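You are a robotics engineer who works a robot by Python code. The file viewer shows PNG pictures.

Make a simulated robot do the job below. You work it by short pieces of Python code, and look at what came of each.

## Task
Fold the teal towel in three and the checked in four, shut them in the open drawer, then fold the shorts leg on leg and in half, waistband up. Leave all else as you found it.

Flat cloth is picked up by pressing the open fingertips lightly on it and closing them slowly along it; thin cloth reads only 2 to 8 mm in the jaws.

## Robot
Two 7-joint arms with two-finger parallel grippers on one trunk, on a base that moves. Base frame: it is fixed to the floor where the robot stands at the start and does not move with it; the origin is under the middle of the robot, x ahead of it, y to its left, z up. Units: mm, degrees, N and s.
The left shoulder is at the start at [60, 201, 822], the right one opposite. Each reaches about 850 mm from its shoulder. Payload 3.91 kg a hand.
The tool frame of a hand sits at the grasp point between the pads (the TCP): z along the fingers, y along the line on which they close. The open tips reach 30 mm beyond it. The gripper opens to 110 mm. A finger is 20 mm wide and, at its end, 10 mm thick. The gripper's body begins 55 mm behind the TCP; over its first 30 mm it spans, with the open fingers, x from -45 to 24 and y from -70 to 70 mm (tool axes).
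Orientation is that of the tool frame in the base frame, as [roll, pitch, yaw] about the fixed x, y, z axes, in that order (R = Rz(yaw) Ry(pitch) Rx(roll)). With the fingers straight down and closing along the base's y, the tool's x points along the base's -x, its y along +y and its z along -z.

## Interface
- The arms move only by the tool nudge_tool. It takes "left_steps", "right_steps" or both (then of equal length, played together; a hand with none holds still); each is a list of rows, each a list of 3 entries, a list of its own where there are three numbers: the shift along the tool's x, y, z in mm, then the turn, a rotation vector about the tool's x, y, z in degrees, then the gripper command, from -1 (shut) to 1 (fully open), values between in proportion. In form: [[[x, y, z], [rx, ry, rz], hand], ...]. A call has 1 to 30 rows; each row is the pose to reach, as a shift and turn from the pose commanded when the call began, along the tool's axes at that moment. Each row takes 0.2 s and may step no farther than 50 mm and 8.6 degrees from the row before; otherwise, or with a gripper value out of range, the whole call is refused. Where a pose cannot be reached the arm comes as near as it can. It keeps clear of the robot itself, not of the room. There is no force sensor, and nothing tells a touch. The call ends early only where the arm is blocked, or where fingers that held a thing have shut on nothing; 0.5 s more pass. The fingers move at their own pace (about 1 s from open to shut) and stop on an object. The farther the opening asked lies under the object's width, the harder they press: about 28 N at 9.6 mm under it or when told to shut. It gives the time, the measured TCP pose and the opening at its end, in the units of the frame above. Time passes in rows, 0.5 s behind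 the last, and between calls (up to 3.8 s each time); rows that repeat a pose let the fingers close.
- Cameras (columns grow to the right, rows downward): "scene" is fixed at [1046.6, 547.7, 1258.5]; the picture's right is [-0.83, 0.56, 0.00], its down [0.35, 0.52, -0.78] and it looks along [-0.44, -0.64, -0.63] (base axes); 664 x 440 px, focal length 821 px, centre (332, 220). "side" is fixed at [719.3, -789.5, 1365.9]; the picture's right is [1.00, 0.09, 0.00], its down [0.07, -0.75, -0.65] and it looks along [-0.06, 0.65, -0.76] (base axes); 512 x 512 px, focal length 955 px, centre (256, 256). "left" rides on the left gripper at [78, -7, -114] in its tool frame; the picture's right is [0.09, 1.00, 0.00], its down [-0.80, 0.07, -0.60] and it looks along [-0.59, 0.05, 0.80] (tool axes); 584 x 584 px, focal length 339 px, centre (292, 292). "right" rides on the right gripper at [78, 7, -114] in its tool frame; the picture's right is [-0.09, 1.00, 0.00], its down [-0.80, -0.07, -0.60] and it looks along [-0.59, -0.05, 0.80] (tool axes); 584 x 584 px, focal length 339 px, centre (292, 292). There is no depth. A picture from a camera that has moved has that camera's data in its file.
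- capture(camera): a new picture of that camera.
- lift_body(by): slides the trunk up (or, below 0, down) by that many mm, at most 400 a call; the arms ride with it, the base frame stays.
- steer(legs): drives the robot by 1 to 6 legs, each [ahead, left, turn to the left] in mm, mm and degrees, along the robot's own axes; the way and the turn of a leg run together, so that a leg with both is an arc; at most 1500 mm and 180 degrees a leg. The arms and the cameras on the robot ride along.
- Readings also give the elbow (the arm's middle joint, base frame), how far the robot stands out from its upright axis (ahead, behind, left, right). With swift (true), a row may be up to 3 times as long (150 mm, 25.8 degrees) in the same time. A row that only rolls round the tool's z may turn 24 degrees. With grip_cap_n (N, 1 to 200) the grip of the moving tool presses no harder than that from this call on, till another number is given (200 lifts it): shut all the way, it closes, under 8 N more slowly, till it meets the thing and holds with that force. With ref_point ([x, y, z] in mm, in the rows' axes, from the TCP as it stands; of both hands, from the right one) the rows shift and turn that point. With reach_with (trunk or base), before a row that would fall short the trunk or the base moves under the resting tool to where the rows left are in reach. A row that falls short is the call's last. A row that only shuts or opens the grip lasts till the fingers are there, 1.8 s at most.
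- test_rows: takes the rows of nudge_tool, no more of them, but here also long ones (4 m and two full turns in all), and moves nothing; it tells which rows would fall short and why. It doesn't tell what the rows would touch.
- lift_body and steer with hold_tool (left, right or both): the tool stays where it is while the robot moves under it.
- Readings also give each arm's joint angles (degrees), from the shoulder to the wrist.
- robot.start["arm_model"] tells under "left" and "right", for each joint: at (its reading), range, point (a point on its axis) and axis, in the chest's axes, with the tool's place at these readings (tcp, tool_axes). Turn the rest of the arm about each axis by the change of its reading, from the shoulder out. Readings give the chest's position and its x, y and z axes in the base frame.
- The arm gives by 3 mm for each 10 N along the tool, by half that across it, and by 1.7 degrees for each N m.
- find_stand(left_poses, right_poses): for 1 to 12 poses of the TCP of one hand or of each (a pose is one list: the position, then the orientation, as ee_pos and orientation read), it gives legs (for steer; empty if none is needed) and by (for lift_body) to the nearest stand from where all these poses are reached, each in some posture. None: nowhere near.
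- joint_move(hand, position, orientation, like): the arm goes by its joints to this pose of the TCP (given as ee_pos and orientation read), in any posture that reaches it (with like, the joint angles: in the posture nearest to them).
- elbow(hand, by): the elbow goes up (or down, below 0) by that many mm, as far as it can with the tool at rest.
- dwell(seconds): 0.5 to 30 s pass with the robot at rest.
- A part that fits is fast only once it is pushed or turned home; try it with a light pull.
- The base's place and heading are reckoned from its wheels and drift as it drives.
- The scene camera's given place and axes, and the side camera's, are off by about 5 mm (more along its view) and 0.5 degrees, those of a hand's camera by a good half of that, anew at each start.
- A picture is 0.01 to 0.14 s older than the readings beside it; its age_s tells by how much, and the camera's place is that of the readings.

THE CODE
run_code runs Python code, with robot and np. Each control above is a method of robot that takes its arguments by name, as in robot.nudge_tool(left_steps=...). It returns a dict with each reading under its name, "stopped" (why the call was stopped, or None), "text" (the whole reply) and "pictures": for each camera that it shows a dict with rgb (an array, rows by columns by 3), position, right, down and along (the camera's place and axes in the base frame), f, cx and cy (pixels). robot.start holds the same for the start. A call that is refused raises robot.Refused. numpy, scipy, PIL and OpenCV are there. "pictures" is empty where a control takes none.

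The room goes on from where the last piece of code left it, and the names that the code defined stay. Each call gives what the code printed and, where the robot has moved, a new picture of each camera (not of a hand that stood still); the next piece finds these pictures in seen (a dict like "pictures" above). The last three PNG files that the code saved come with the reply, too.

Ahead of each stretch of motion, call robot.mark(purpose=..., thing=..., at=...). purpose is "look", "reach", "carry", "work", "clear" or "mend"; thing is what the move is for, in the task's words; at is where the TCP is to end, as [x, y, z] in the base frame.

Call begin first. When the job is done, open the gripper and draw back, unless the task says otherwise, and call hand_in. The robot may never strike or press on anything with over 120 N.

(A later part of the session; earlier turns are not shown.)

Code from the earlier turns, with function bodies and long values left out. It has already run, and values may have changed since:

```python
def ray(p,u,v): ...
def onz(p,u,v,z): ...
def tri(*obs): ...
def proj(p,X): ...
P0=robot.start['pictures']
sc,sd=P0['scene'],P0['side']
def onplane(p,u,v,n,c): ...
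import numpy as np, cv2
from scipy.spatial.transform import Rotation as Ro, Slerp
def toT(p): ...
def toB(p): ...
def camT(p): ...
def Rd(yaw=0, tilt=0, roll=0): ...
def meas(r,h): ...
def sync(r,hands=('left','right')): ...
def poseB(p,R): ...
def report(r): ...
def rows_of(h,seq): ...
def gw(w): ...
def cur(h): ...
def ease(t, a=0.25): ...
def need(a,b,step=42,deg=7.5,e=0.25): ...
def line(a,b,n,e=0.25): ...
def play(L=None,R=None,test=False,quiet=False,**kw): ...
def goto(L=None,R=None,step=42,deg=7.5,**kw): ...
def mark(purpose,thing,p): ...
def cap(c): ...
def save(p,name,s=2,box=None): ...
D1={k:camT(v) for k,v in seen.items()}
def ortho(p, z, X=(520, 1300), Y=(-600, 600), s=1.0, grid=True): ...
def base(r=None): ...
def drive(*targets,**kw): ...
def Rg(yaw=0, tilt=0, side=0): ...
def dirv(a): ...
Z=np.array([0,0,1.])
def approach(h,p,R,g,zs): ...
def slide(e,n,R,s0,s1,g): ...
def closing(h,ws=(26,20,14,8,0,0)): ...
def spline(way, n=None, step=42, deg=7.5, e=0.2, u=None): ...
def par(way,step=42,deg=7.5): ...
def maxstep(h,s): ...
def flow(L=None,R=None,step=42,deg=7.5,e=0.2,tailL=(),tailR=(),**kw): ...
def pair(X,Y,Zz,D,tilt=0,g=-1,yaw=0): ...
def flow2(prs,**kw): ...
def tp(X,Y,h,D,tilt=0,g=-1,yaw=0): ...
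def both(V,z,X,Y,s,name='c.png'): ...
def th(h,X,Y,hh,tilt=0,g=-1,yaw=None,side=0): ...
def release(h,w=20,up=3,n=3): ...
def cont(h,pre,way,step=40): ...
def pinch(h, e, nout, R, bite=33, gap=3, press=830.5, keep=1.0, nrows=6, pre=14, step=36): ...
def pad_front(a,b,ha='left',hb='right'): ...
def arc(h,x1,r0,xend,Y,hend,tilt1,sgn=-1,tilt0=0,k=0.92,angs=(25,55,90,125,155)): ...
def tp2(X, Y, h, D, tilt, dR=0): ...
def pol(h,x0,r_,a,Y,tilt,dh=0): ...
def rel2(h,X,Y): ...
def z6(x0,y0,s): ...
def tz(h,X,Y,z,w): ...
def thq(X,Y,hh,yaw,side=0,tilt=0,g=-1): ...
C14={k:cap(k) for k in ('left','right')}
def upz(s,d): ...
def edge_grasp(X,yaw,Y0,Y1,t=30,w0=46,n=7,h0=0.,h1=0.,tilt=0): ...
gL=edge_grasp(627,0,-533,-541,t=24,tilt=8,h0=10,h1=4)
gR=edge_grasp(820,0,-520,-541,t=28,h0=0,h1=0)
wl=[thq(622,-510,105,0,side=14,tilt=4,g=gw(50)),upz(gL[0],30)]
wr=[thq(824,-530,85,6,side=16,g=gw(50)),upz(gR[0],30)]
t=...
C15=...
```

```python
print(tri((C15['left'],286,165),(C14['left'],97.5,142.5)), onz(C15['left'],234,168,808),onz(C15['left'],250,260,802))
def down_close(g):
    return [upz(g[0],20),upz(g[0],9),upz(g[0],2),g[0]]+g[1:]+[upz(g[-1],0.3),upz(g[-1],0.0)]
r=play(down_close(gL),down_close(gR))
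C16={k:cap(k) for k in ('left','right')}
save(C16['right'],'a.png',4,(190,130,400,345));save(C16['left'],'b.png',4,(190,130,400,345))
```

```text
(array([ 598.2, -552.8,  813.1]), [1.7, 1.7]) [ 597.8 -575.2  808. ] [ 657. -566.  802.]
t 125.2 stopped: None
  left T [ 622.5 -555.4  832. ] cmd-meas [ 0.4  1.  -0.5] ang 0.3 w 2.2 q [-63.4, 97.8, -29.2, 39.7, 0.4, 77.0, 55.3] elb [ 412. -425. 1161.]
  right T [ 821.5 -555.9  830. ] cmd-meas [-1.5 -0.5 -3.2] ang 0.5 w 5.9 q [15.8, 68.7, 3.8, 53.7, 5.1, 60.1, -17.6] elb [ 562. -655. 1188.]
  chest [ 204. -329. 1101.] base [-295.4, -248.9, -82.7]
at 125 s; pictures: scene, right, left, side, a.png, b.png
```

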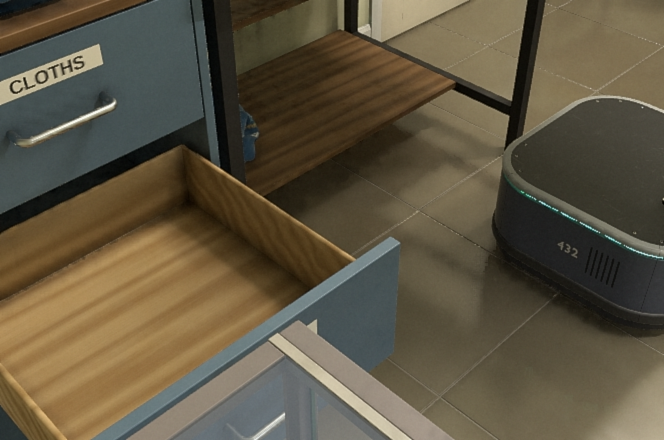

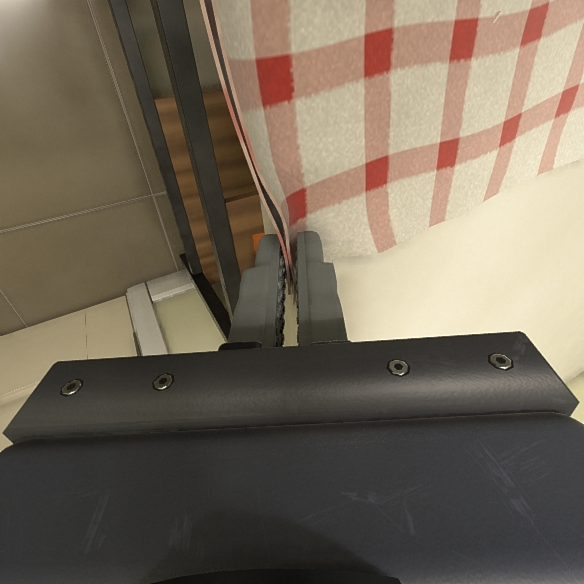

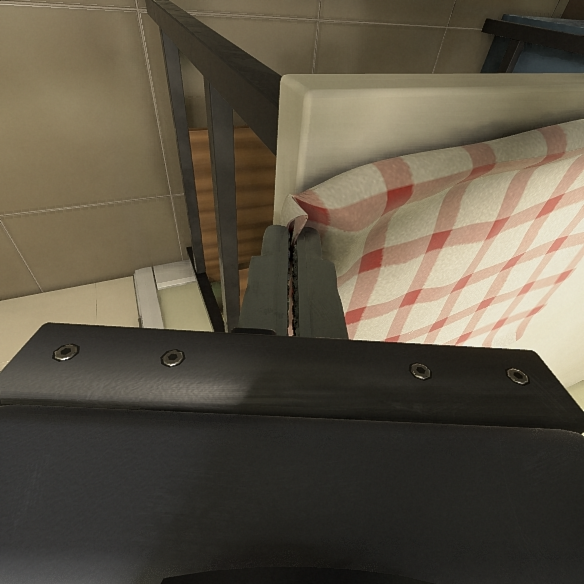

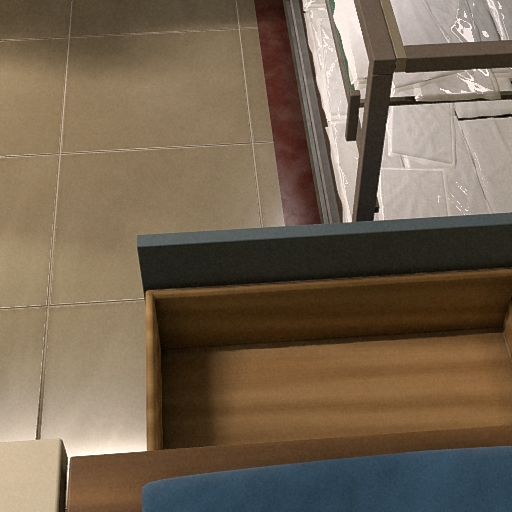

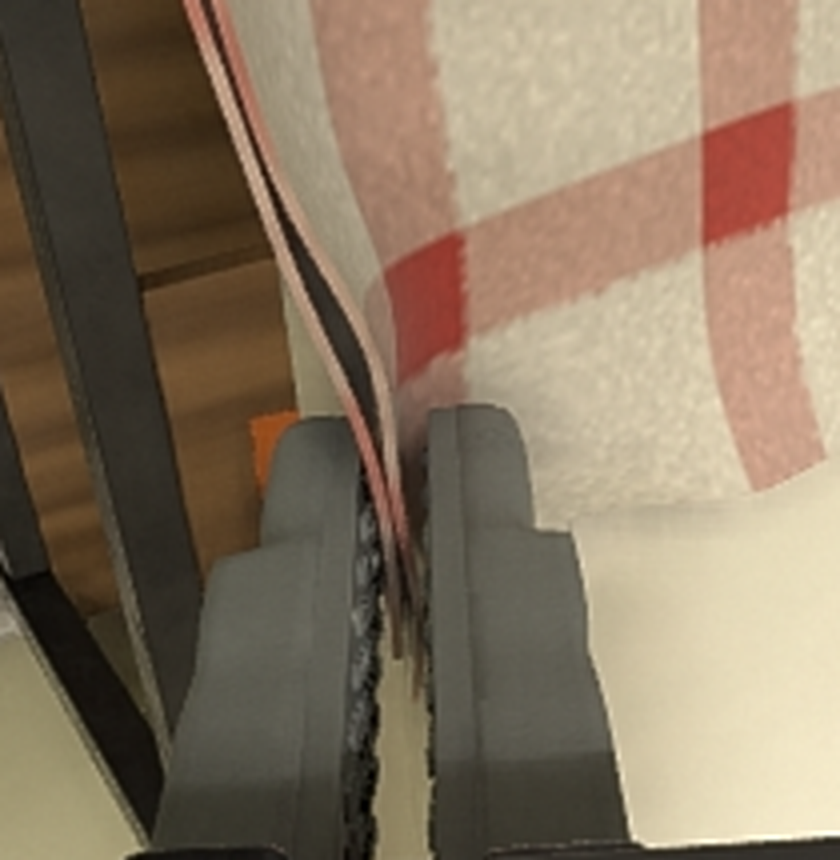

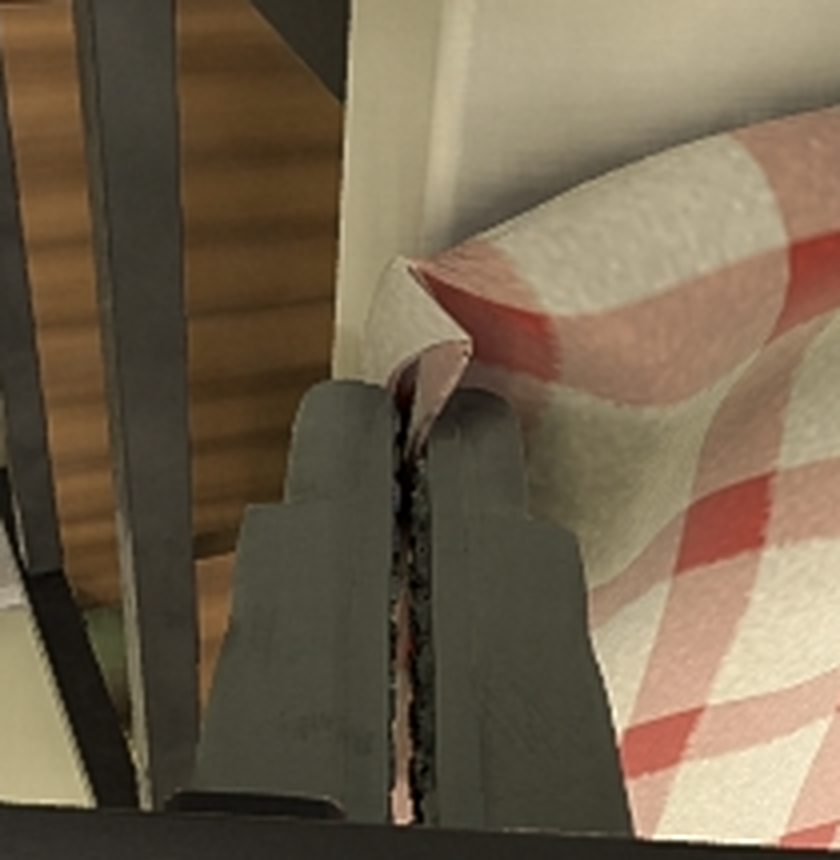

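```python
mark('work','checked towel, second fold',[780,-235,838])
pl,pr=cur('left'),cur('right')
preL=[(pl[0]+np.array([0,-1,1.5]),pl[1],-1),(pl[0]+np.array([0,-1.5,4]),pl[1],-1)]
preR=[(pr[0]+np.array([0,-2,3]),pr[1],-1),(pr[0]+np.array([0,-3,7]),pr[1],-1)]
wl=[thq(625,-527,45,1,side=18,tilt=7),thq(617,-475,108,2,side=8,tilt=6),thq(607,-395,135,3,side=-4,tilt=5)]
wr=[thq(818,-525,45,1,side=20,tilt=1),thq(809,-470,108,2,side=9,tilt=4),thq(798,-388,135,3,side=-4,tilt=7)]
n=12
sl=preL+spline([preL[-1]]+wl,n); sr=preR+spline([preR[-1]]+wr,n)
print(maxstep('left',sl),maxstep('right',sr))
t=play(sl,sr,test=True)
r=play(sl,sr)
C17={k:cap(k) for k in ('left','right')}
both(C17,803,(500,900),(-600,-170),1.6)
```

```text
(np.float64(24.335642003236796), np.float64(3.125351305013233)) (np.float64(25.225300064459088), np.float64(3.906032055618375))
every row is in reach
t 129.1 stopped: None
  left T [ 604.2 -392.9  966.5] cmd-meas [ 0.  -0.2  0.3] ang 0.3 w 2.0 q [-59.0, 48.7, -27.7, 101.0, 6.7, 40.4, 36.1] elb [ 394. -256. 1385.]
  right T [ 794.5 -385.9  965.7] cmd-meas [-0.3 -0.3  1. ] ang 0.2 w 2.9 q [-27.6, 56.8, -15.7, 69.6, -14.0, 55.9, 21.9] elb [ 511. -472. 1320.]
  chest [ 205. -327. 1101.] base [-295.4, -248.9, -82.6]
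at 129 s; pictures: scene, right, left, side, c.png
```

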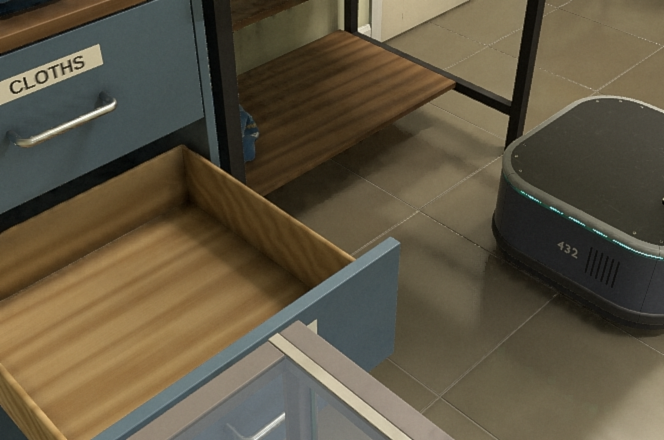

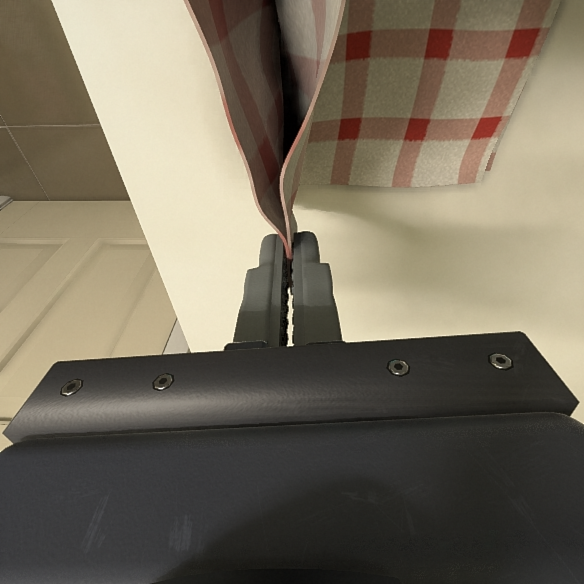

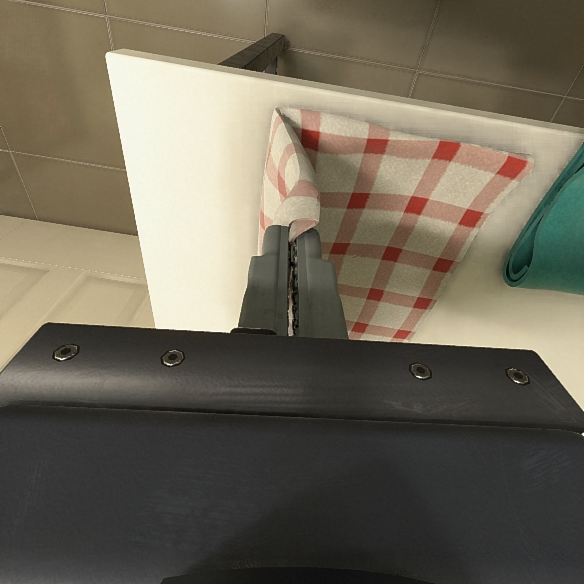

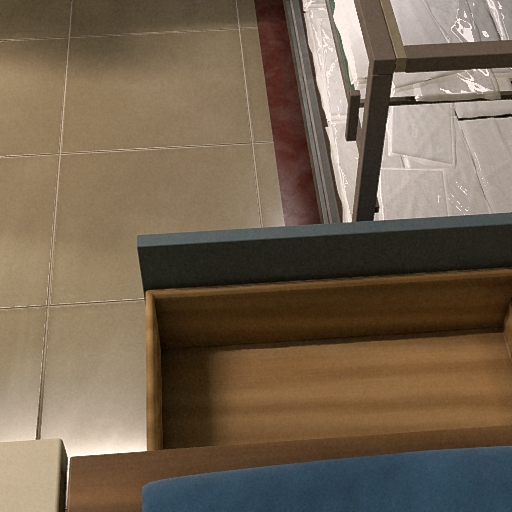

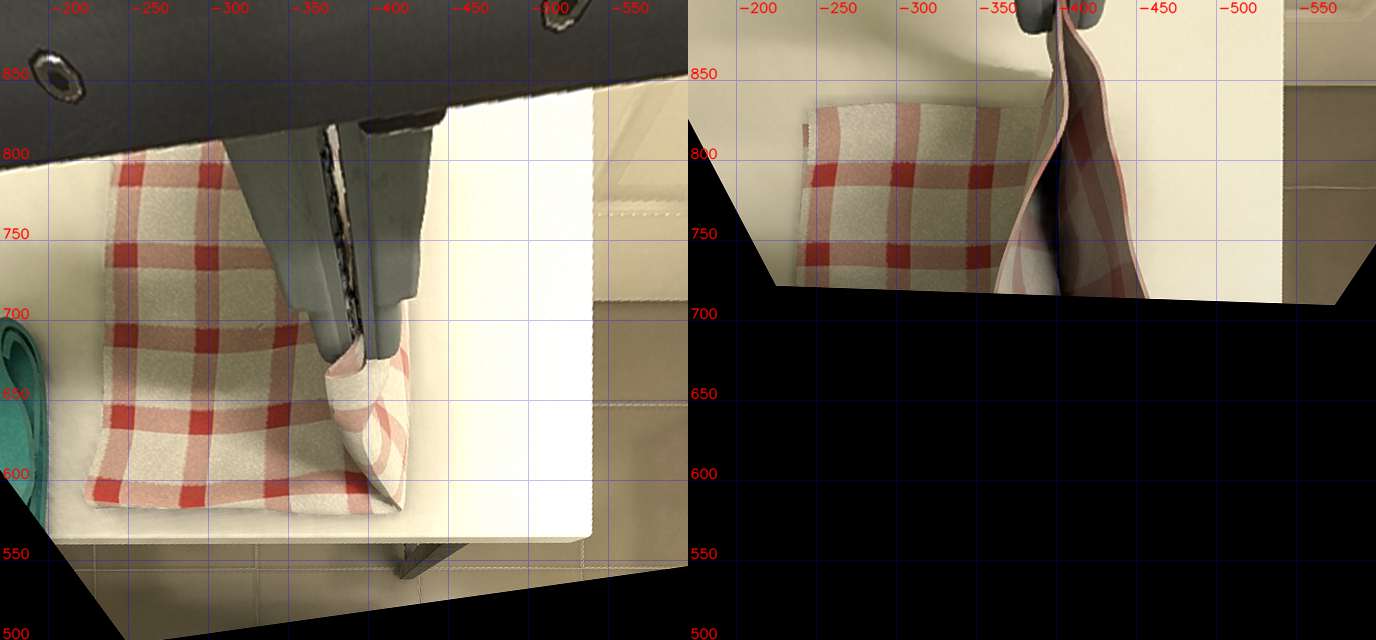

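```python
wl=[thq(610,-325,108,0,side=-16,tilt=3),thq(612,-275,52,-2,side=-28,tilt=0),thq(612,-257,15,-3,side=-35,tilt=0)]
wr=[thq(805,-330,108,0,side=-16,tilt=8),thq(808,-285,52,-2,side=-27,tilt=10),thq(808,-268,15,-3,side=-33,tilt=11)]
t=flow(wl,wr,step=24,test=True)
if 'every row' in t['text']:
    r=flow(wl,wr,step=24)
    C18={k:cap(k) for k in ('left','right')}
    both(C18,806,(500,900),(-460,-170),2.2)
```

```text
rows 12
every row is in reach
rows 12
t 132.7 stopped: None
  left T [ 612.9 -239.   841.3] cmd-meas [ 0.  -0.8  0.3] ang 0.2 w 2.2 q [14.8, 51.2, 10.7, 112.0, 17.6, 21.6, -26.7] elb [ 520.    8. 1277.]
  right T [ 803.7 -252.5  840.6] cmd-meas [-0.6  0.8  1.1] ang 0.2 w 2.9 q [-37.3, 103.1, -26.0, 15.6, -21.9, 86.9, 41.0] elb [ 524. -318. 1097.]
  chest [ 205. -326. 1101.] base [-295.4, -248.9, -82.6]
at 133 s; pictures: scene, right, left, side, c.png
```

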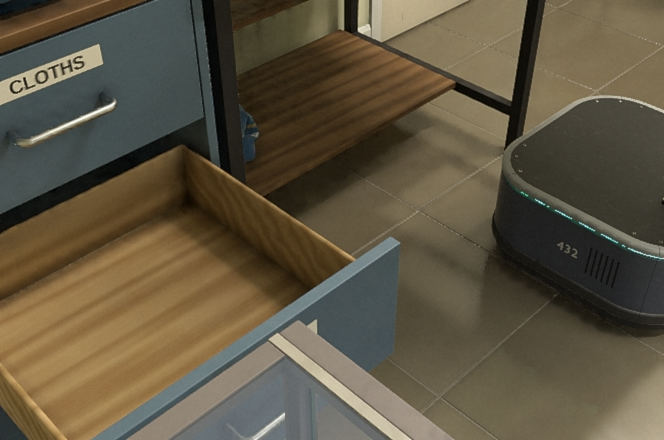

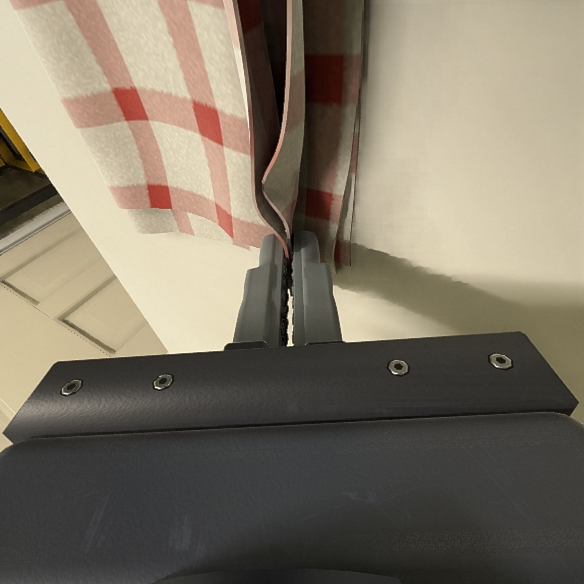

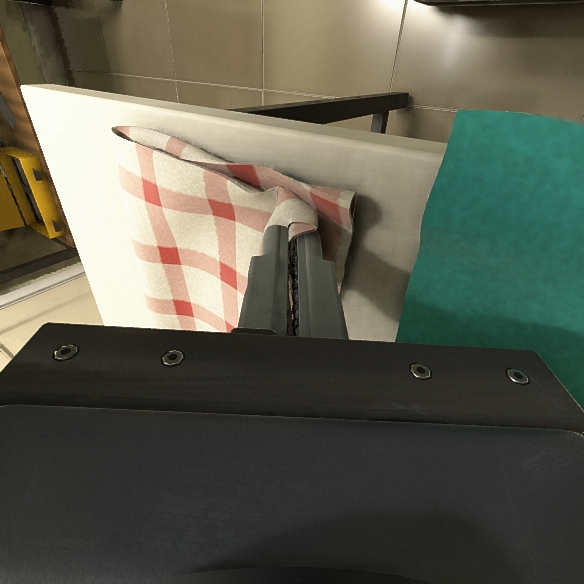

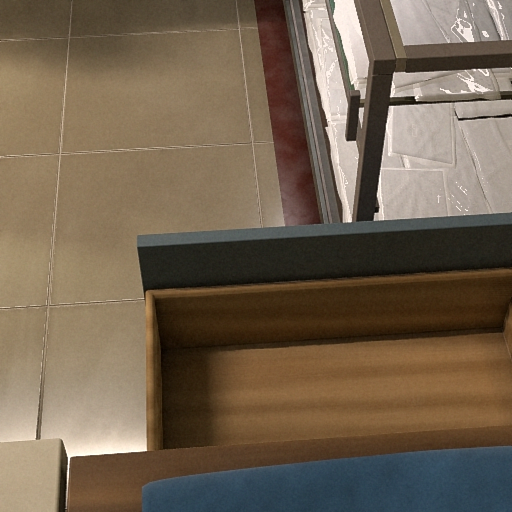

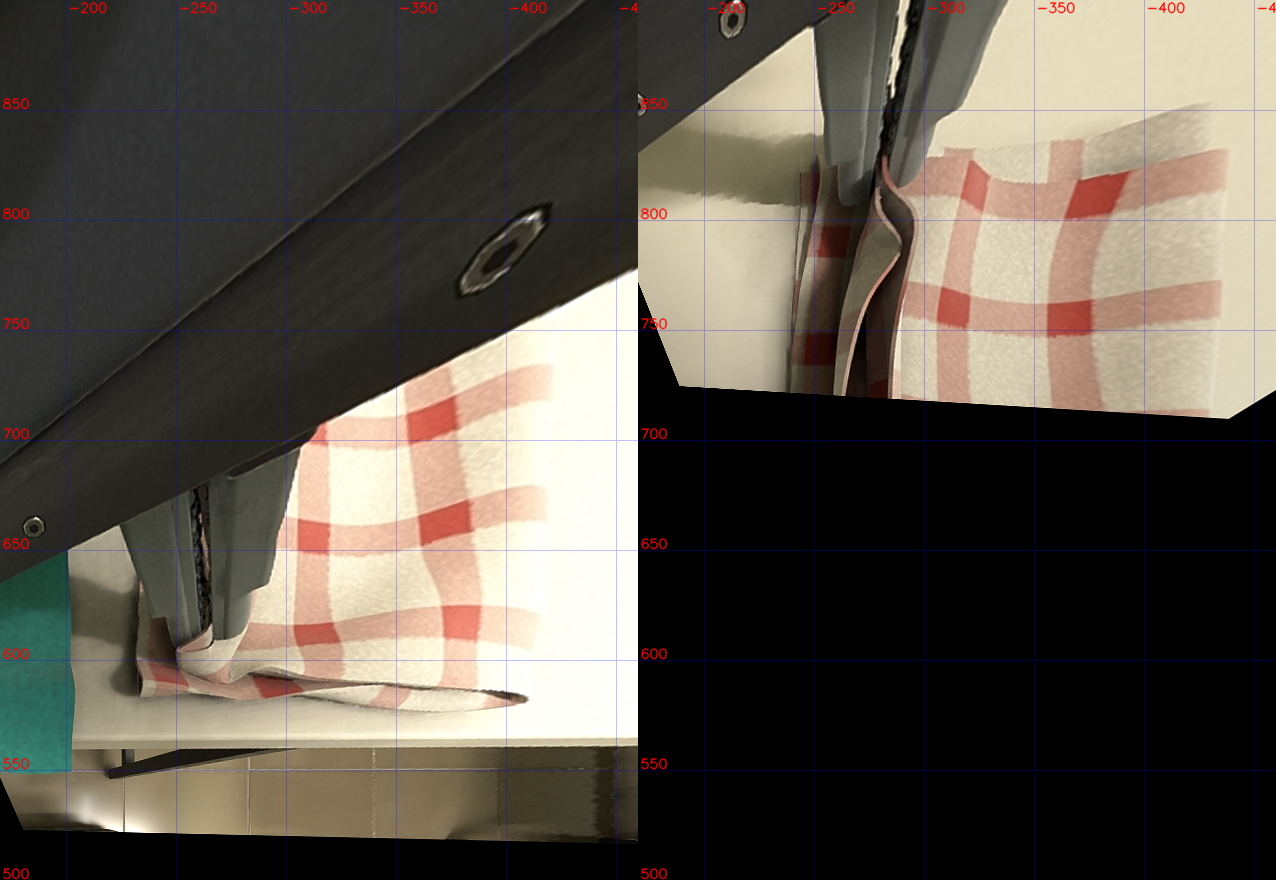

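```python
mark('clear','checked towel',[780,-255,930])
def rel3(X,Y,yaw,s0,tilt,far):
    prof=[(0,15,1.0,12),(2,16,0.92,20),(5,16,0.8,22),(10,15,0.65,22),(16,14,0.5,22),(far-4,15,0.38,22),(far,24,0.28,22),(far,48,0.15,22),(far-5,80,0.05,22),(far-12,105,0,22)]
    return [thq(X,Y+d,hh,yaw,side=s0*k,tilt=tilt,g=gw(w)) for d,hh,k,w in prof]
sl=rel3(612,-257,-3,-35,0,25); sr=rel3(808,-268,-3,-33,11,32)
t=play(sl,sr,test=True)
if 'every row' in t['text']:
    r=play(sl,sr)
    C19={k:cap(k) for k in ('left','right')}
    both(C19,808,(520,900),(-460,-170),2.2)
```

```text
every row is in reach
t 136.4 stopped: None
  left T [ 611.8 -244.5  935.9] cmd-meas [0.2 0.5 1.1] ang 0.4 w 22.0 q [-45.4, 43.1, -33.8, 111.4, 5.8, 37.4, 11.0] elb [ 426. -197. 1390.]
  right T [ 802.6 -247.9  935.9] cmd-meas [-0.4  0.2  0.5] ang 0.2 w 21.8 q [-35.9, 70.8, -14.2, 54.9, -12.0, 56.4, 38.2] elb [ 521. -393. 1270.]
  chest [ 205. -327. 1101.] base [-295.4, -248.9, -82.6]
at 136 s; pictures: scene, right, left, side, c.png
```

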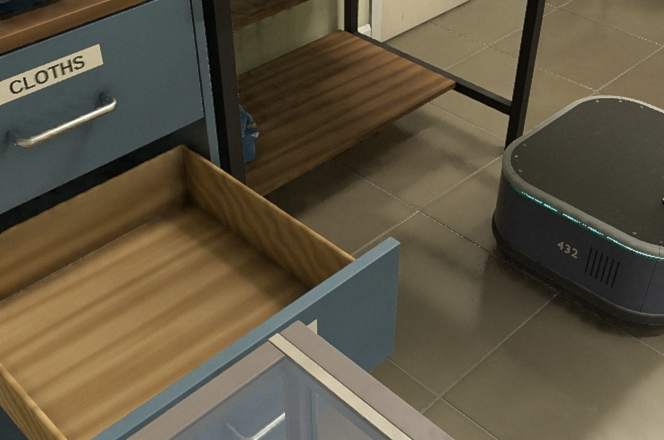

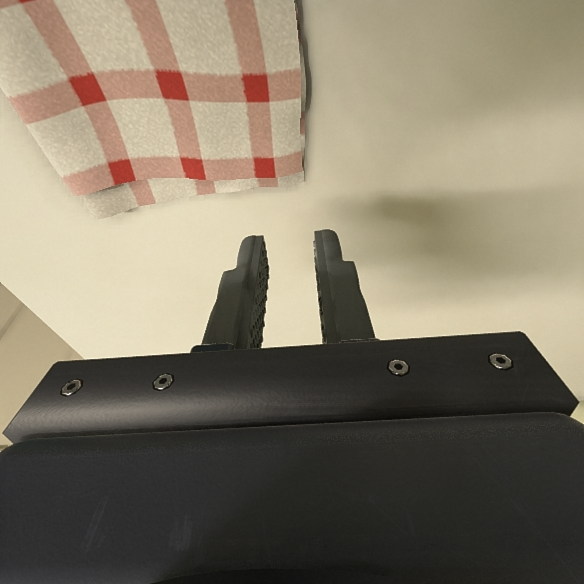

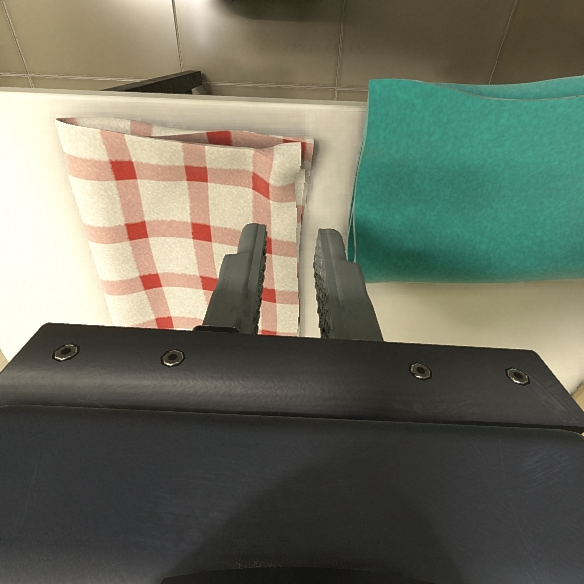

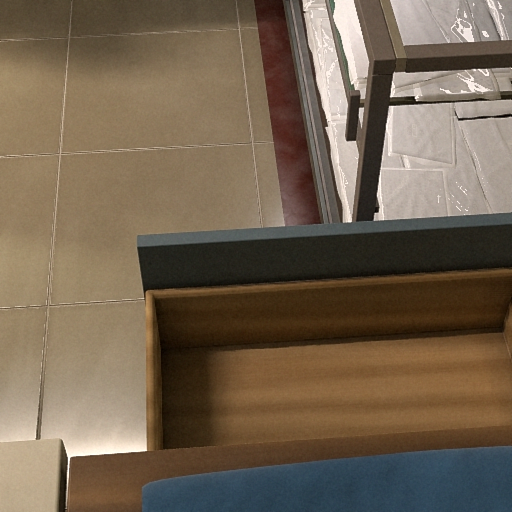

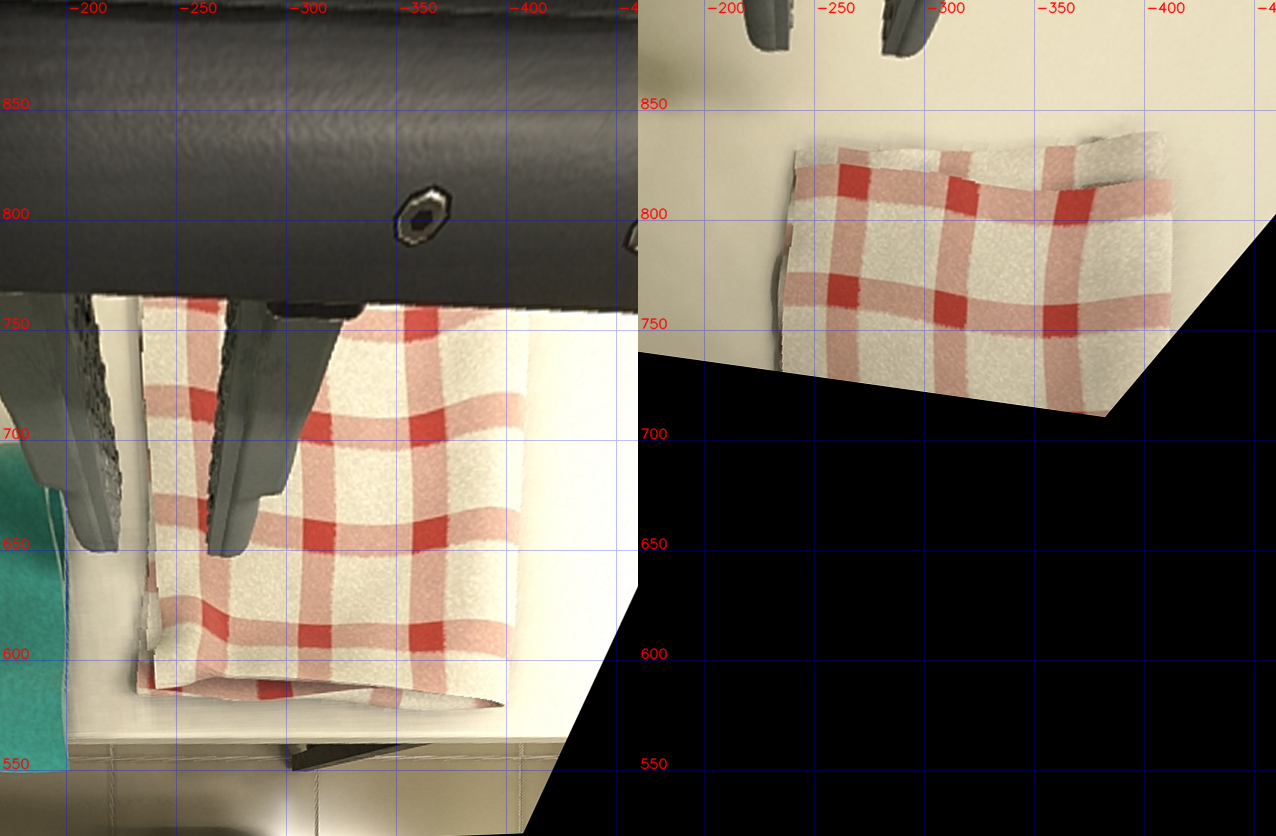

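```python
R0T=Ro.from_euler('z',-79.8,degrees=True).as_matrix()
def cam0(p):
    q=dict(p)
    for k in ('position','right','down','along'): q[k]=np.asarray(p[k],float)@R0T
    return q
SC,SD=cam0(seen['scene']),cam0(seen['side'])
save(D1['right'],'a.png',3,(180,90,530,360)); save(D1['left'],'b.png',3,(0,80,300,350))
print('box back-left top outer',tri((SC,183,145),(D1['right'],207,211)))
print('box front-left top outer',tri((SD,146,291),(D1['right'],468,136)),tri((SD,146,291),(D1['left'],149,122)))
print('floor back-left',tri((SC,188,203),(D1['right'],214,226)))
print('floor front-left',tri((SD,161,350),(D1['right'],435,152)))
print('floor front-right',tri((SD,503,331),(D1['right'],437,316)))
print('front top corner',tri((SC,400,243),(SD,137.5,236)),tri((SC,400,243),(D1['right'],508,143)))
print('handle',tri((D1['left'],231,212),(P0L:=cam0(P0['left']),199,313)))
```

```text
box back-left top outer (array([607.3, 510.4, 498.4]), [14.1, 14.1])
box front-left top outer (array([185. , 497.9, 482.8]), [1.5, 1.5]) (array([202.7, 502.5, 503.8]), [3.8, 3.8])
floor back-left (array([608.2, 547.5, 416.1]), [18.5, 18.5])
floor front-left (array([224.2, 517.5, 430.8]), [12.5, 12.5])
floor front-right (array([202.1, 945.4, 376.4]), [1.6, 1.6])
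front top corner (array([165.5, 494.2, 556.9]), [0.3, 0.3]) (array([164.8, 496.2, 558.3]), [0.6, 0.6])
handle (array([126.9, 670.2, 445.4]), [1.9, 1.9])
at 136 s; pictures: a.png, b.png
```

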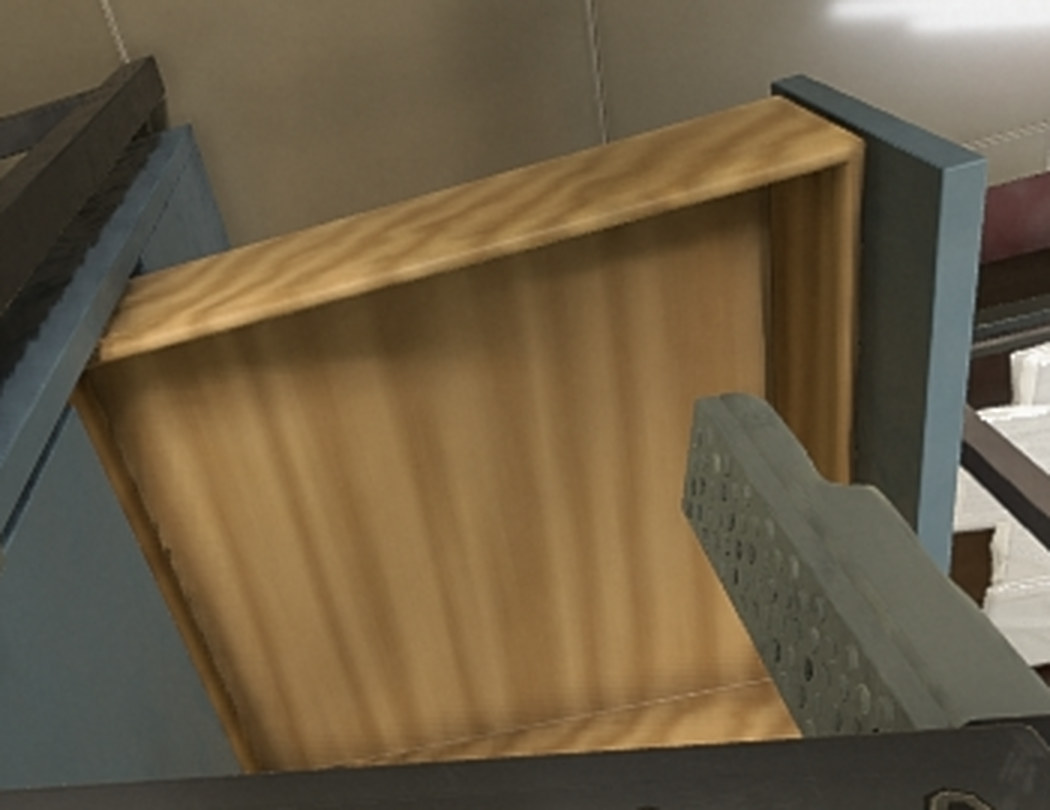

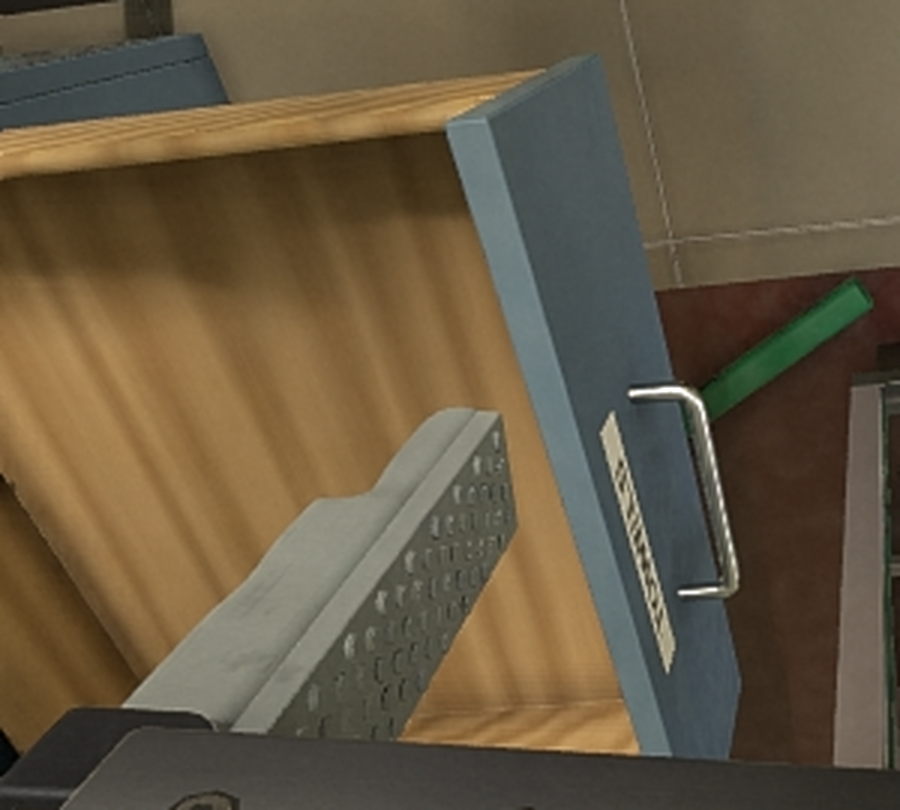

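```python
print('top: back-left',onz(SC,183,145,483),'far wall',onz(SC,0,362,483),onz(SC,68,440,483),'back wall',onz(SC,0,234,483))
for z in (366,372,378):
    print(z,'floor back-left',onz(SC,190,204,z),'front-left',onz(SD,161,350,z),'front-right',onz(SD,503,331,z),onz(D1['right'],437,316,z),'back',onz(SC,0,301,z),onz(D1['left'],45,305,z),'left',onz(SC,312,288,z))
print('handle ends',onz(D1['left'],231,212,445),onz(D1['left'],243,276,445))
print('upper drawer handle',onplane(SC,115,102,np.array([1,0,0.]),557),onplane(SC,20,142,np.array([1,0,0.]),557))
print('case corner',tri((SC,298,321),(SD,374,61)))
```

```text
top: back-left [645.  500.8 483. ] far wall [414.8 948.  483. ] [254.2 947.8 483. ] back wall [643.5 831.6 483. ]
366 floor back-left [636.3 508.6 366. ] front-left [189.9 506.  366. ] front-right [196.6 948.3 366. ] [197.5 957.2 366. ] back [645.  862.8 366. ] [648.9 899.4 366. ] left [330.9 500.8 366. ]
372 floor back-left [629.6 512.8 372. ] front-left [194.2 506.3 372. ] front-right [200.8 946.  372. ] [199.4 951.4 372. ] back [638.3 864.6 372. ] [642.9 895.2 372. ] left [326.3 505.1 372. ]
378 floor back-left [623.  516.9 378. ] front-left [198.5 506.7 378. ] front-right [205.1 943.7 378. ] [201.3 945.6 378. ] back [631.6 866.4 378. ] [636.9 890.9 378. ] left [321.7 509.3 378. ]
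handle ends [128.7 669.5 445. ] [131.3 807.2 445. ]
upper drawer handle [557.  654.8 669.1] [557.  797.1 669.5]
case corner (array([ 52.3, 772.9, 698.6]), [1.2, 1.2])
at 136 s; pictures: none, as the robot has not moved
```

```python
p0=np.array(robot.start['left_ee_pos']); Rl=Ro.from_euler('xyz',robot.start['left_orientation'],degrees=True).as_matrix()
for uv in ((45.5,14),(58,25),(70,10),(50,0),(111,60),(182,45),(180,65)):
    print(uv,[ (Rl.T@(onplane(sd,*uv,Rl[:,1],(p0+Rl[:,1]*y)@Rl[:,1])-p0)).round() for y in (-22,-7,8)])
for uv in ((578,147),(568,164),(562,133)):
    print('scene',uv,[ (Rl.T@(onplane(sc,*uv,Rl[:,1],(p0+Rl[:,1]*y)@Rl[:,1])-p0)).round() for y in (-22,-7,8)])
save(sd,'a.png',6,(30,0,200,160)); save(sc,'b.png',4,(430,40,620,330))
```

```text
(45.5, 14) [array([  99.,  -22., -127.]), array([ 104.,   -7., -116.]), array([ 109.,    8., -105.])]
(58, 25) [array([  87.,  -22., -113.]), array([  92.,   -7., -102.]), array([ 97.,   8., -91.])]
(70, 10) [array([  70.,  -22., -134.]), array([  75.,   -7., -123.]), array([  80.,    8., -112.])]
(50, 0) [array([  91.,  -22., -145.]), array([  96.,   -7., -135.]), array([ 101.,    8., -124.])]
(111, 60) [array([ 33., -22., -70.]), array([ 37.,  -7., -58.]), array([ 41.,   8., -46.])]
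(182, 45) [array([-49., -22., -96.]), array([-47.,  -7., -85.]), array([-44.,   8., -74.])]
(180, 65) [array([-46., -22., -69.]), array([-43.,  -7., -57.]), array([-40.,   8., -45.])]
scene (578, 147) [array([ 126.,  -22., -108.]), array([ 106.,   -7., -124.]), array([  85.,    8., -140.])]
scene (568, 164) [array([115., -22., -89.]), array([  95.,   -7., -106.]), array([  75.,    8., -123.])]
scene (562, 133) [array([  93.,  -22., -139.]), array([  73.,   -7., -154.]), array([  54.,    8., -170.])]
at 136 s; pictures: a.png, b.png
```

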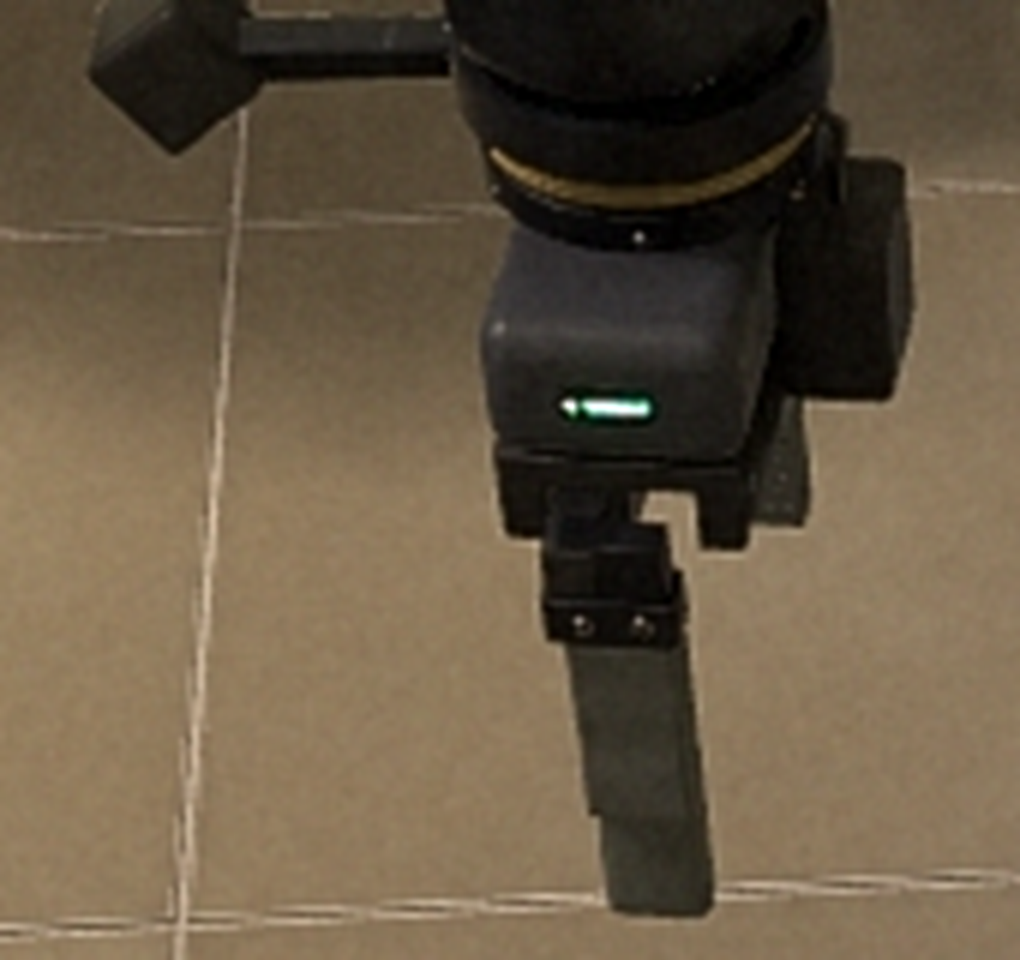

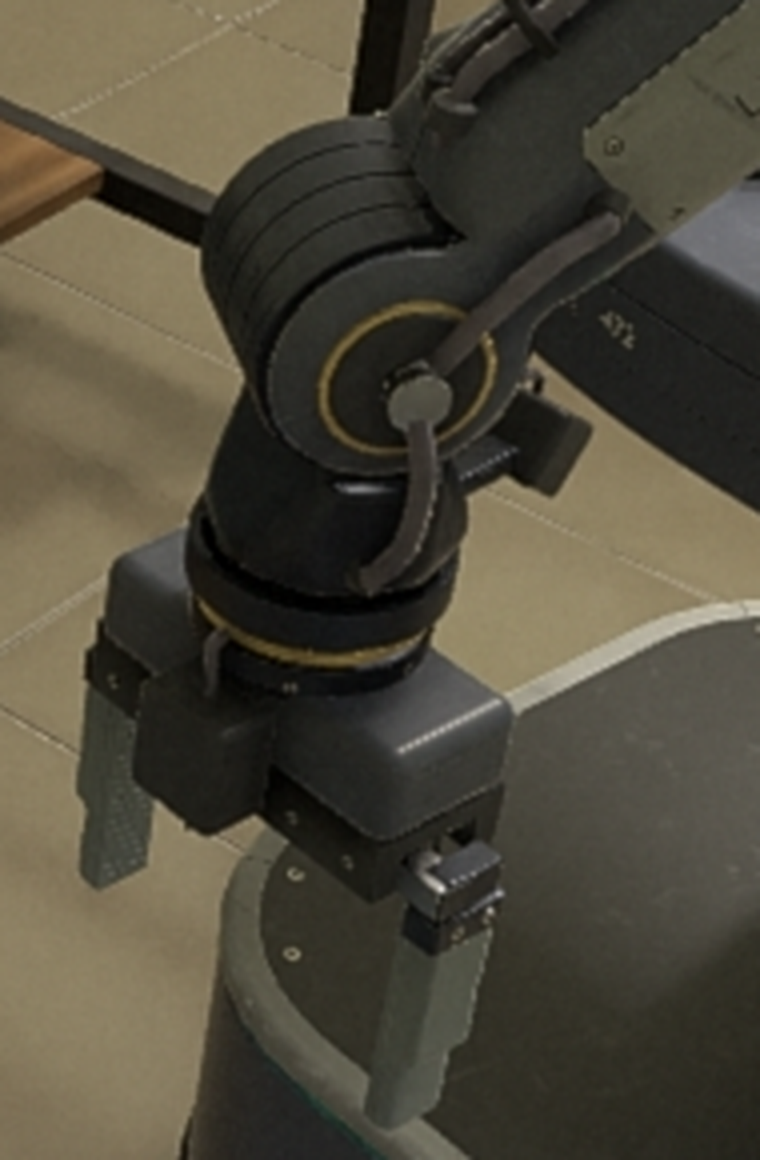

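```python
def Rfront(h,t,lean=0):
    s=1 if h=='left' else -1
    return Rg(-90*s,t)@Ro.from_euler('y',-lean,degrees=True).as_matrix()
for h in ('left','right'): print(h,Rfront(h,25,6)[:,2].round(2),Rfront(h,25,6)[:,0].round(2))
def front_grasp(h,Y,X0,X1,t,w0,w1,h0,h1,lean,n1=5,n2=5):
    # upper fingertip drags from X0 to X1; jaws go w0 -> w1 meanwhile, then shut
    R=Rfront(h,t,lean); u=R[:,1]*np.sign(R[0,1]); out=[]
    for i in range(n1+n2+1):
        if i<=n1: s=ease(i/n1,0.2); w=w0+(w1-w0)*s; x=X0+(X1+5-X0)*s; hh=h0
        else: s=(i-n1)/n2; w=w1*(1-s); x=X1+5*(1-min(1,2*s)); hh=h0+(h1-h0)*s
        out.append((np.array([x,Y,801+hh])-u*max(w,5)/2-30*R[:,2],R,gw(w)))
    return out
gL=front_grasp('left',-259,618,565,25,78,44,3.5,6,5); gR=front_grasp('right',-377,614,565,25,78,44,3.5,6,5)
wl=[(np.array([610,-240,935.]),Rg(-50,10),gw(50)),upz(gL[0],70),upz(gL[0],35)]
wr=[(np.array([760,-400,935.]),Rg(50,15),gw(50)),(gR[0][0]+np.array([15,-15,70]),gR[0][1],gR[0][2]),upz(gR[0],35)]
flow(wl+[gL[0],gL[5],gL[-1]],wr+[gR[0],gR[5],gR[-1]],test=True)
```

```text
left [ 0.4 -0.1 -0.9] [ 0.   1.  -0.1]
right [ 0.4  0.1 -0.9] [ 0.  -1.  -0.1]
rows 21
every row is in reach
at 136 s; pictures: scene, side
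```

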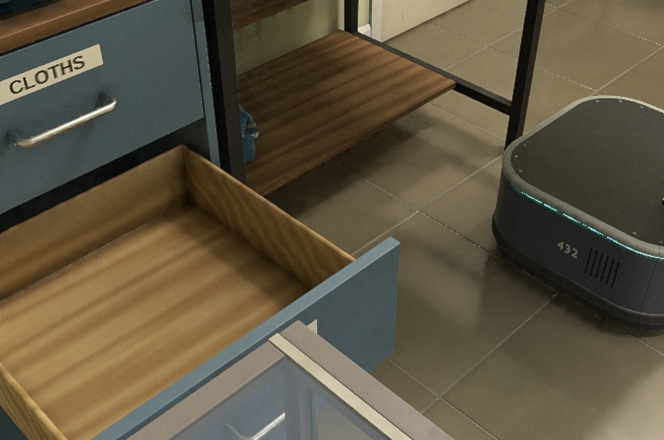

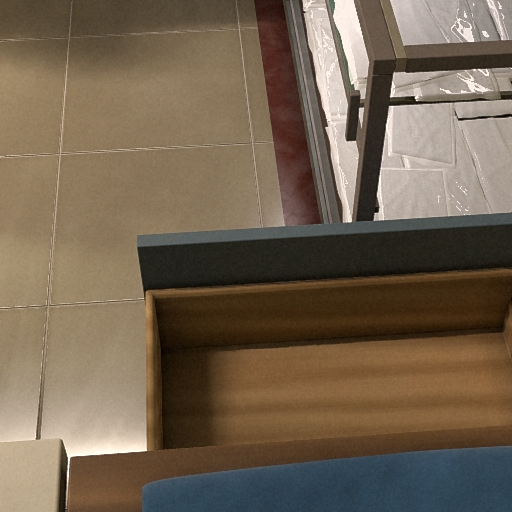

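```python
mark('reach','checked towel',[600,-377,830])
r=flow(wl,wr)
C20={k:cap(k) for k in ('left','right')}
both(C20,806,(500,860),(-460,-170),2.2)
```

```text
rows 18
t 141.8 stopped: None
  left T [ 570.1 -257.3  849.7] cmd-meas [-0.1  0.9  0.4] ang 0.3 w 77.0 q [-35.9, 53.1, -16.2, 134.0, 26.1, -24.6, -92.7] elb [ 482. -207. 1346.]
  right T [ 566.2 -380.3  849.2] cmd-meas [-0.2  0.7  0.9] ang 0.4 w 76.8 q [-70.8, 72.3, -47.9, 132.5, -38.5, -27.1, -6.2] elb [ 369. -279. 1302.]
  chest [ 204. -327. 1101.] base [-295.4, -248.9, -82.6]
at 142 s; pictures: scene, right, left, side, c.png
```

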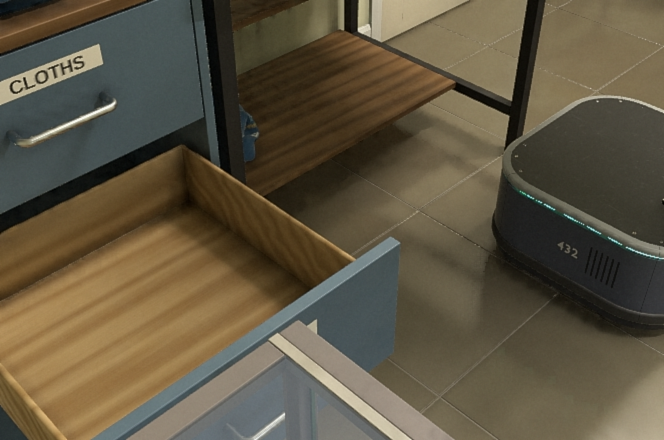

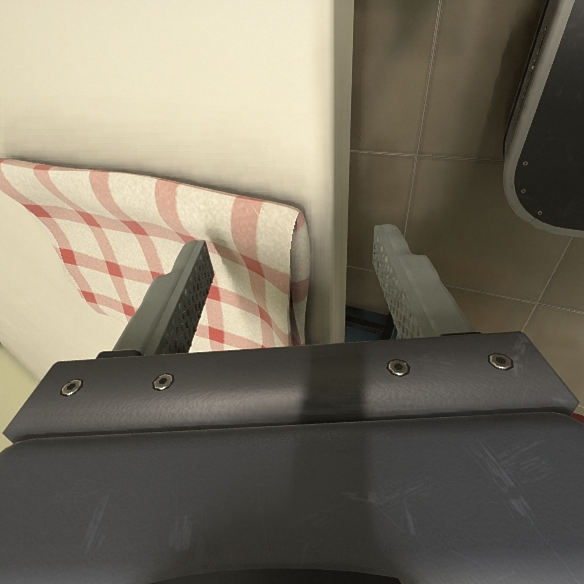

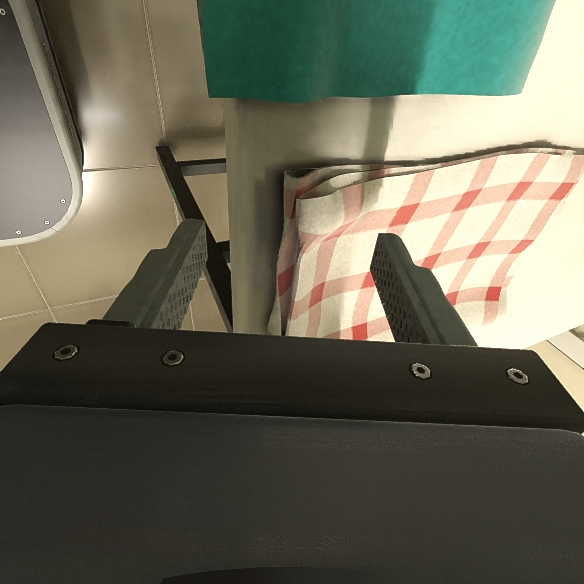

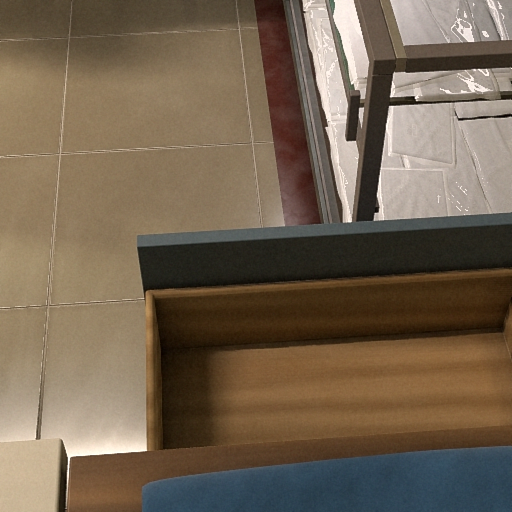

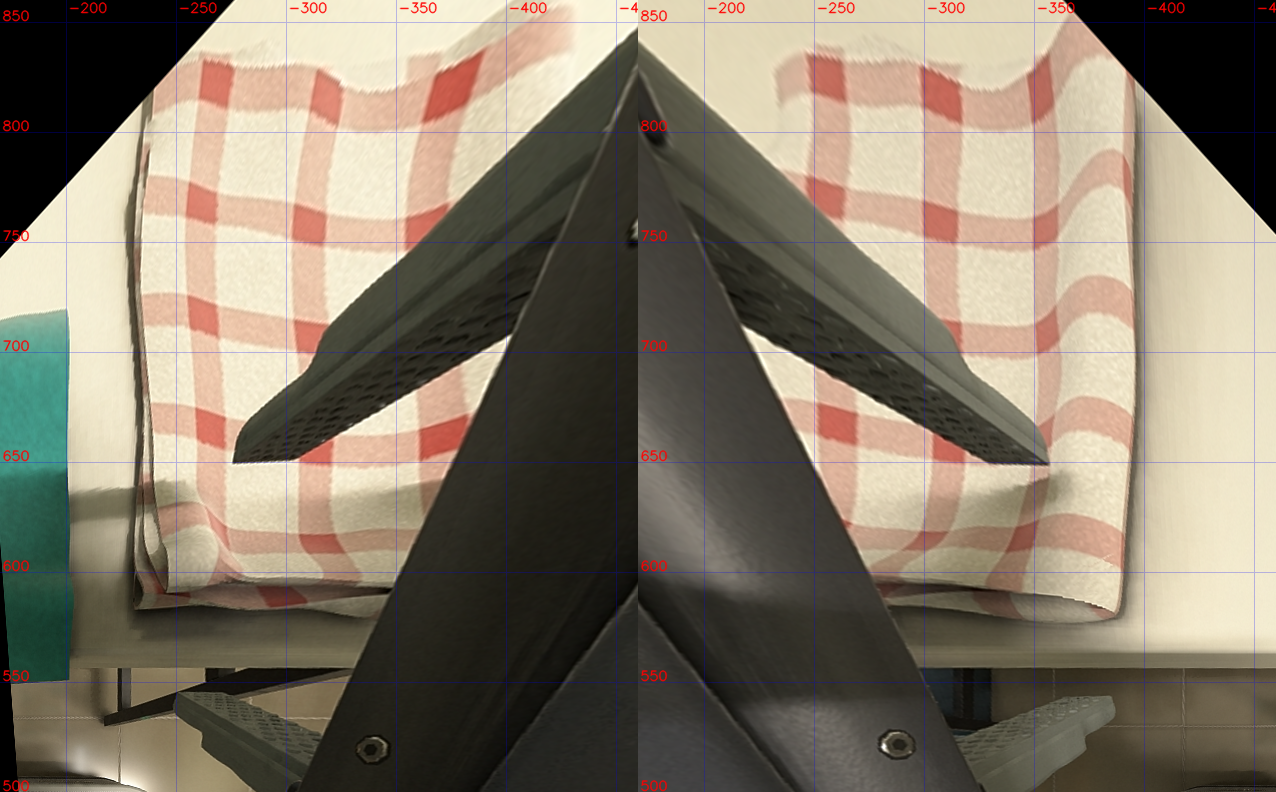

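```python
gL=front_grasp('left',-259,620,565,25,78,44,3.5,6,5); gR=front_grasp('right',-375,616,565,25,78,44,3.5,6,5)
def down_close(g,hs=(22,10,3)):
    return [upz(g[0],d) for d in hs]+[g[0],upz(g[0],-0.1)]+g[1:]+[upz(g[-1],0.3),upz(g[-1],0.0)]
sl,sr=down_close(gL),down_close(gR)
t=play(sl,sr,test=True)
if 'every row' in t['text']:
    r=play(sl,sr)
    C21={k:cap(k) for k in ('left','right')}
```

```text
every row is in reach
t 146.1 stopped: None
  left T [ 547.8 -257.1  832.6] cmd-meas [2.3 0.7 0.4] ang 0.6 w 3.3 q [-25.9, 56.3, -5.0, 136.4, 32.6, -34.9, -101.6] elb [ 516. -180. 1320.]
  right T [ 549.4 -378.2  833.7] cmd-meas [ 0.7  0.6 -0.7] ang 0.3 w 3.3 q [-72.2, 76.5, -46.0, 133.8, -33.1, -30.5, -7.3] elb [ 363. -263. 1283.]
  chest [ 203. -326. 1102.] base [-295.4, -248.8, -82.6]
at 146 s; pictures: scene, right, left, side
```

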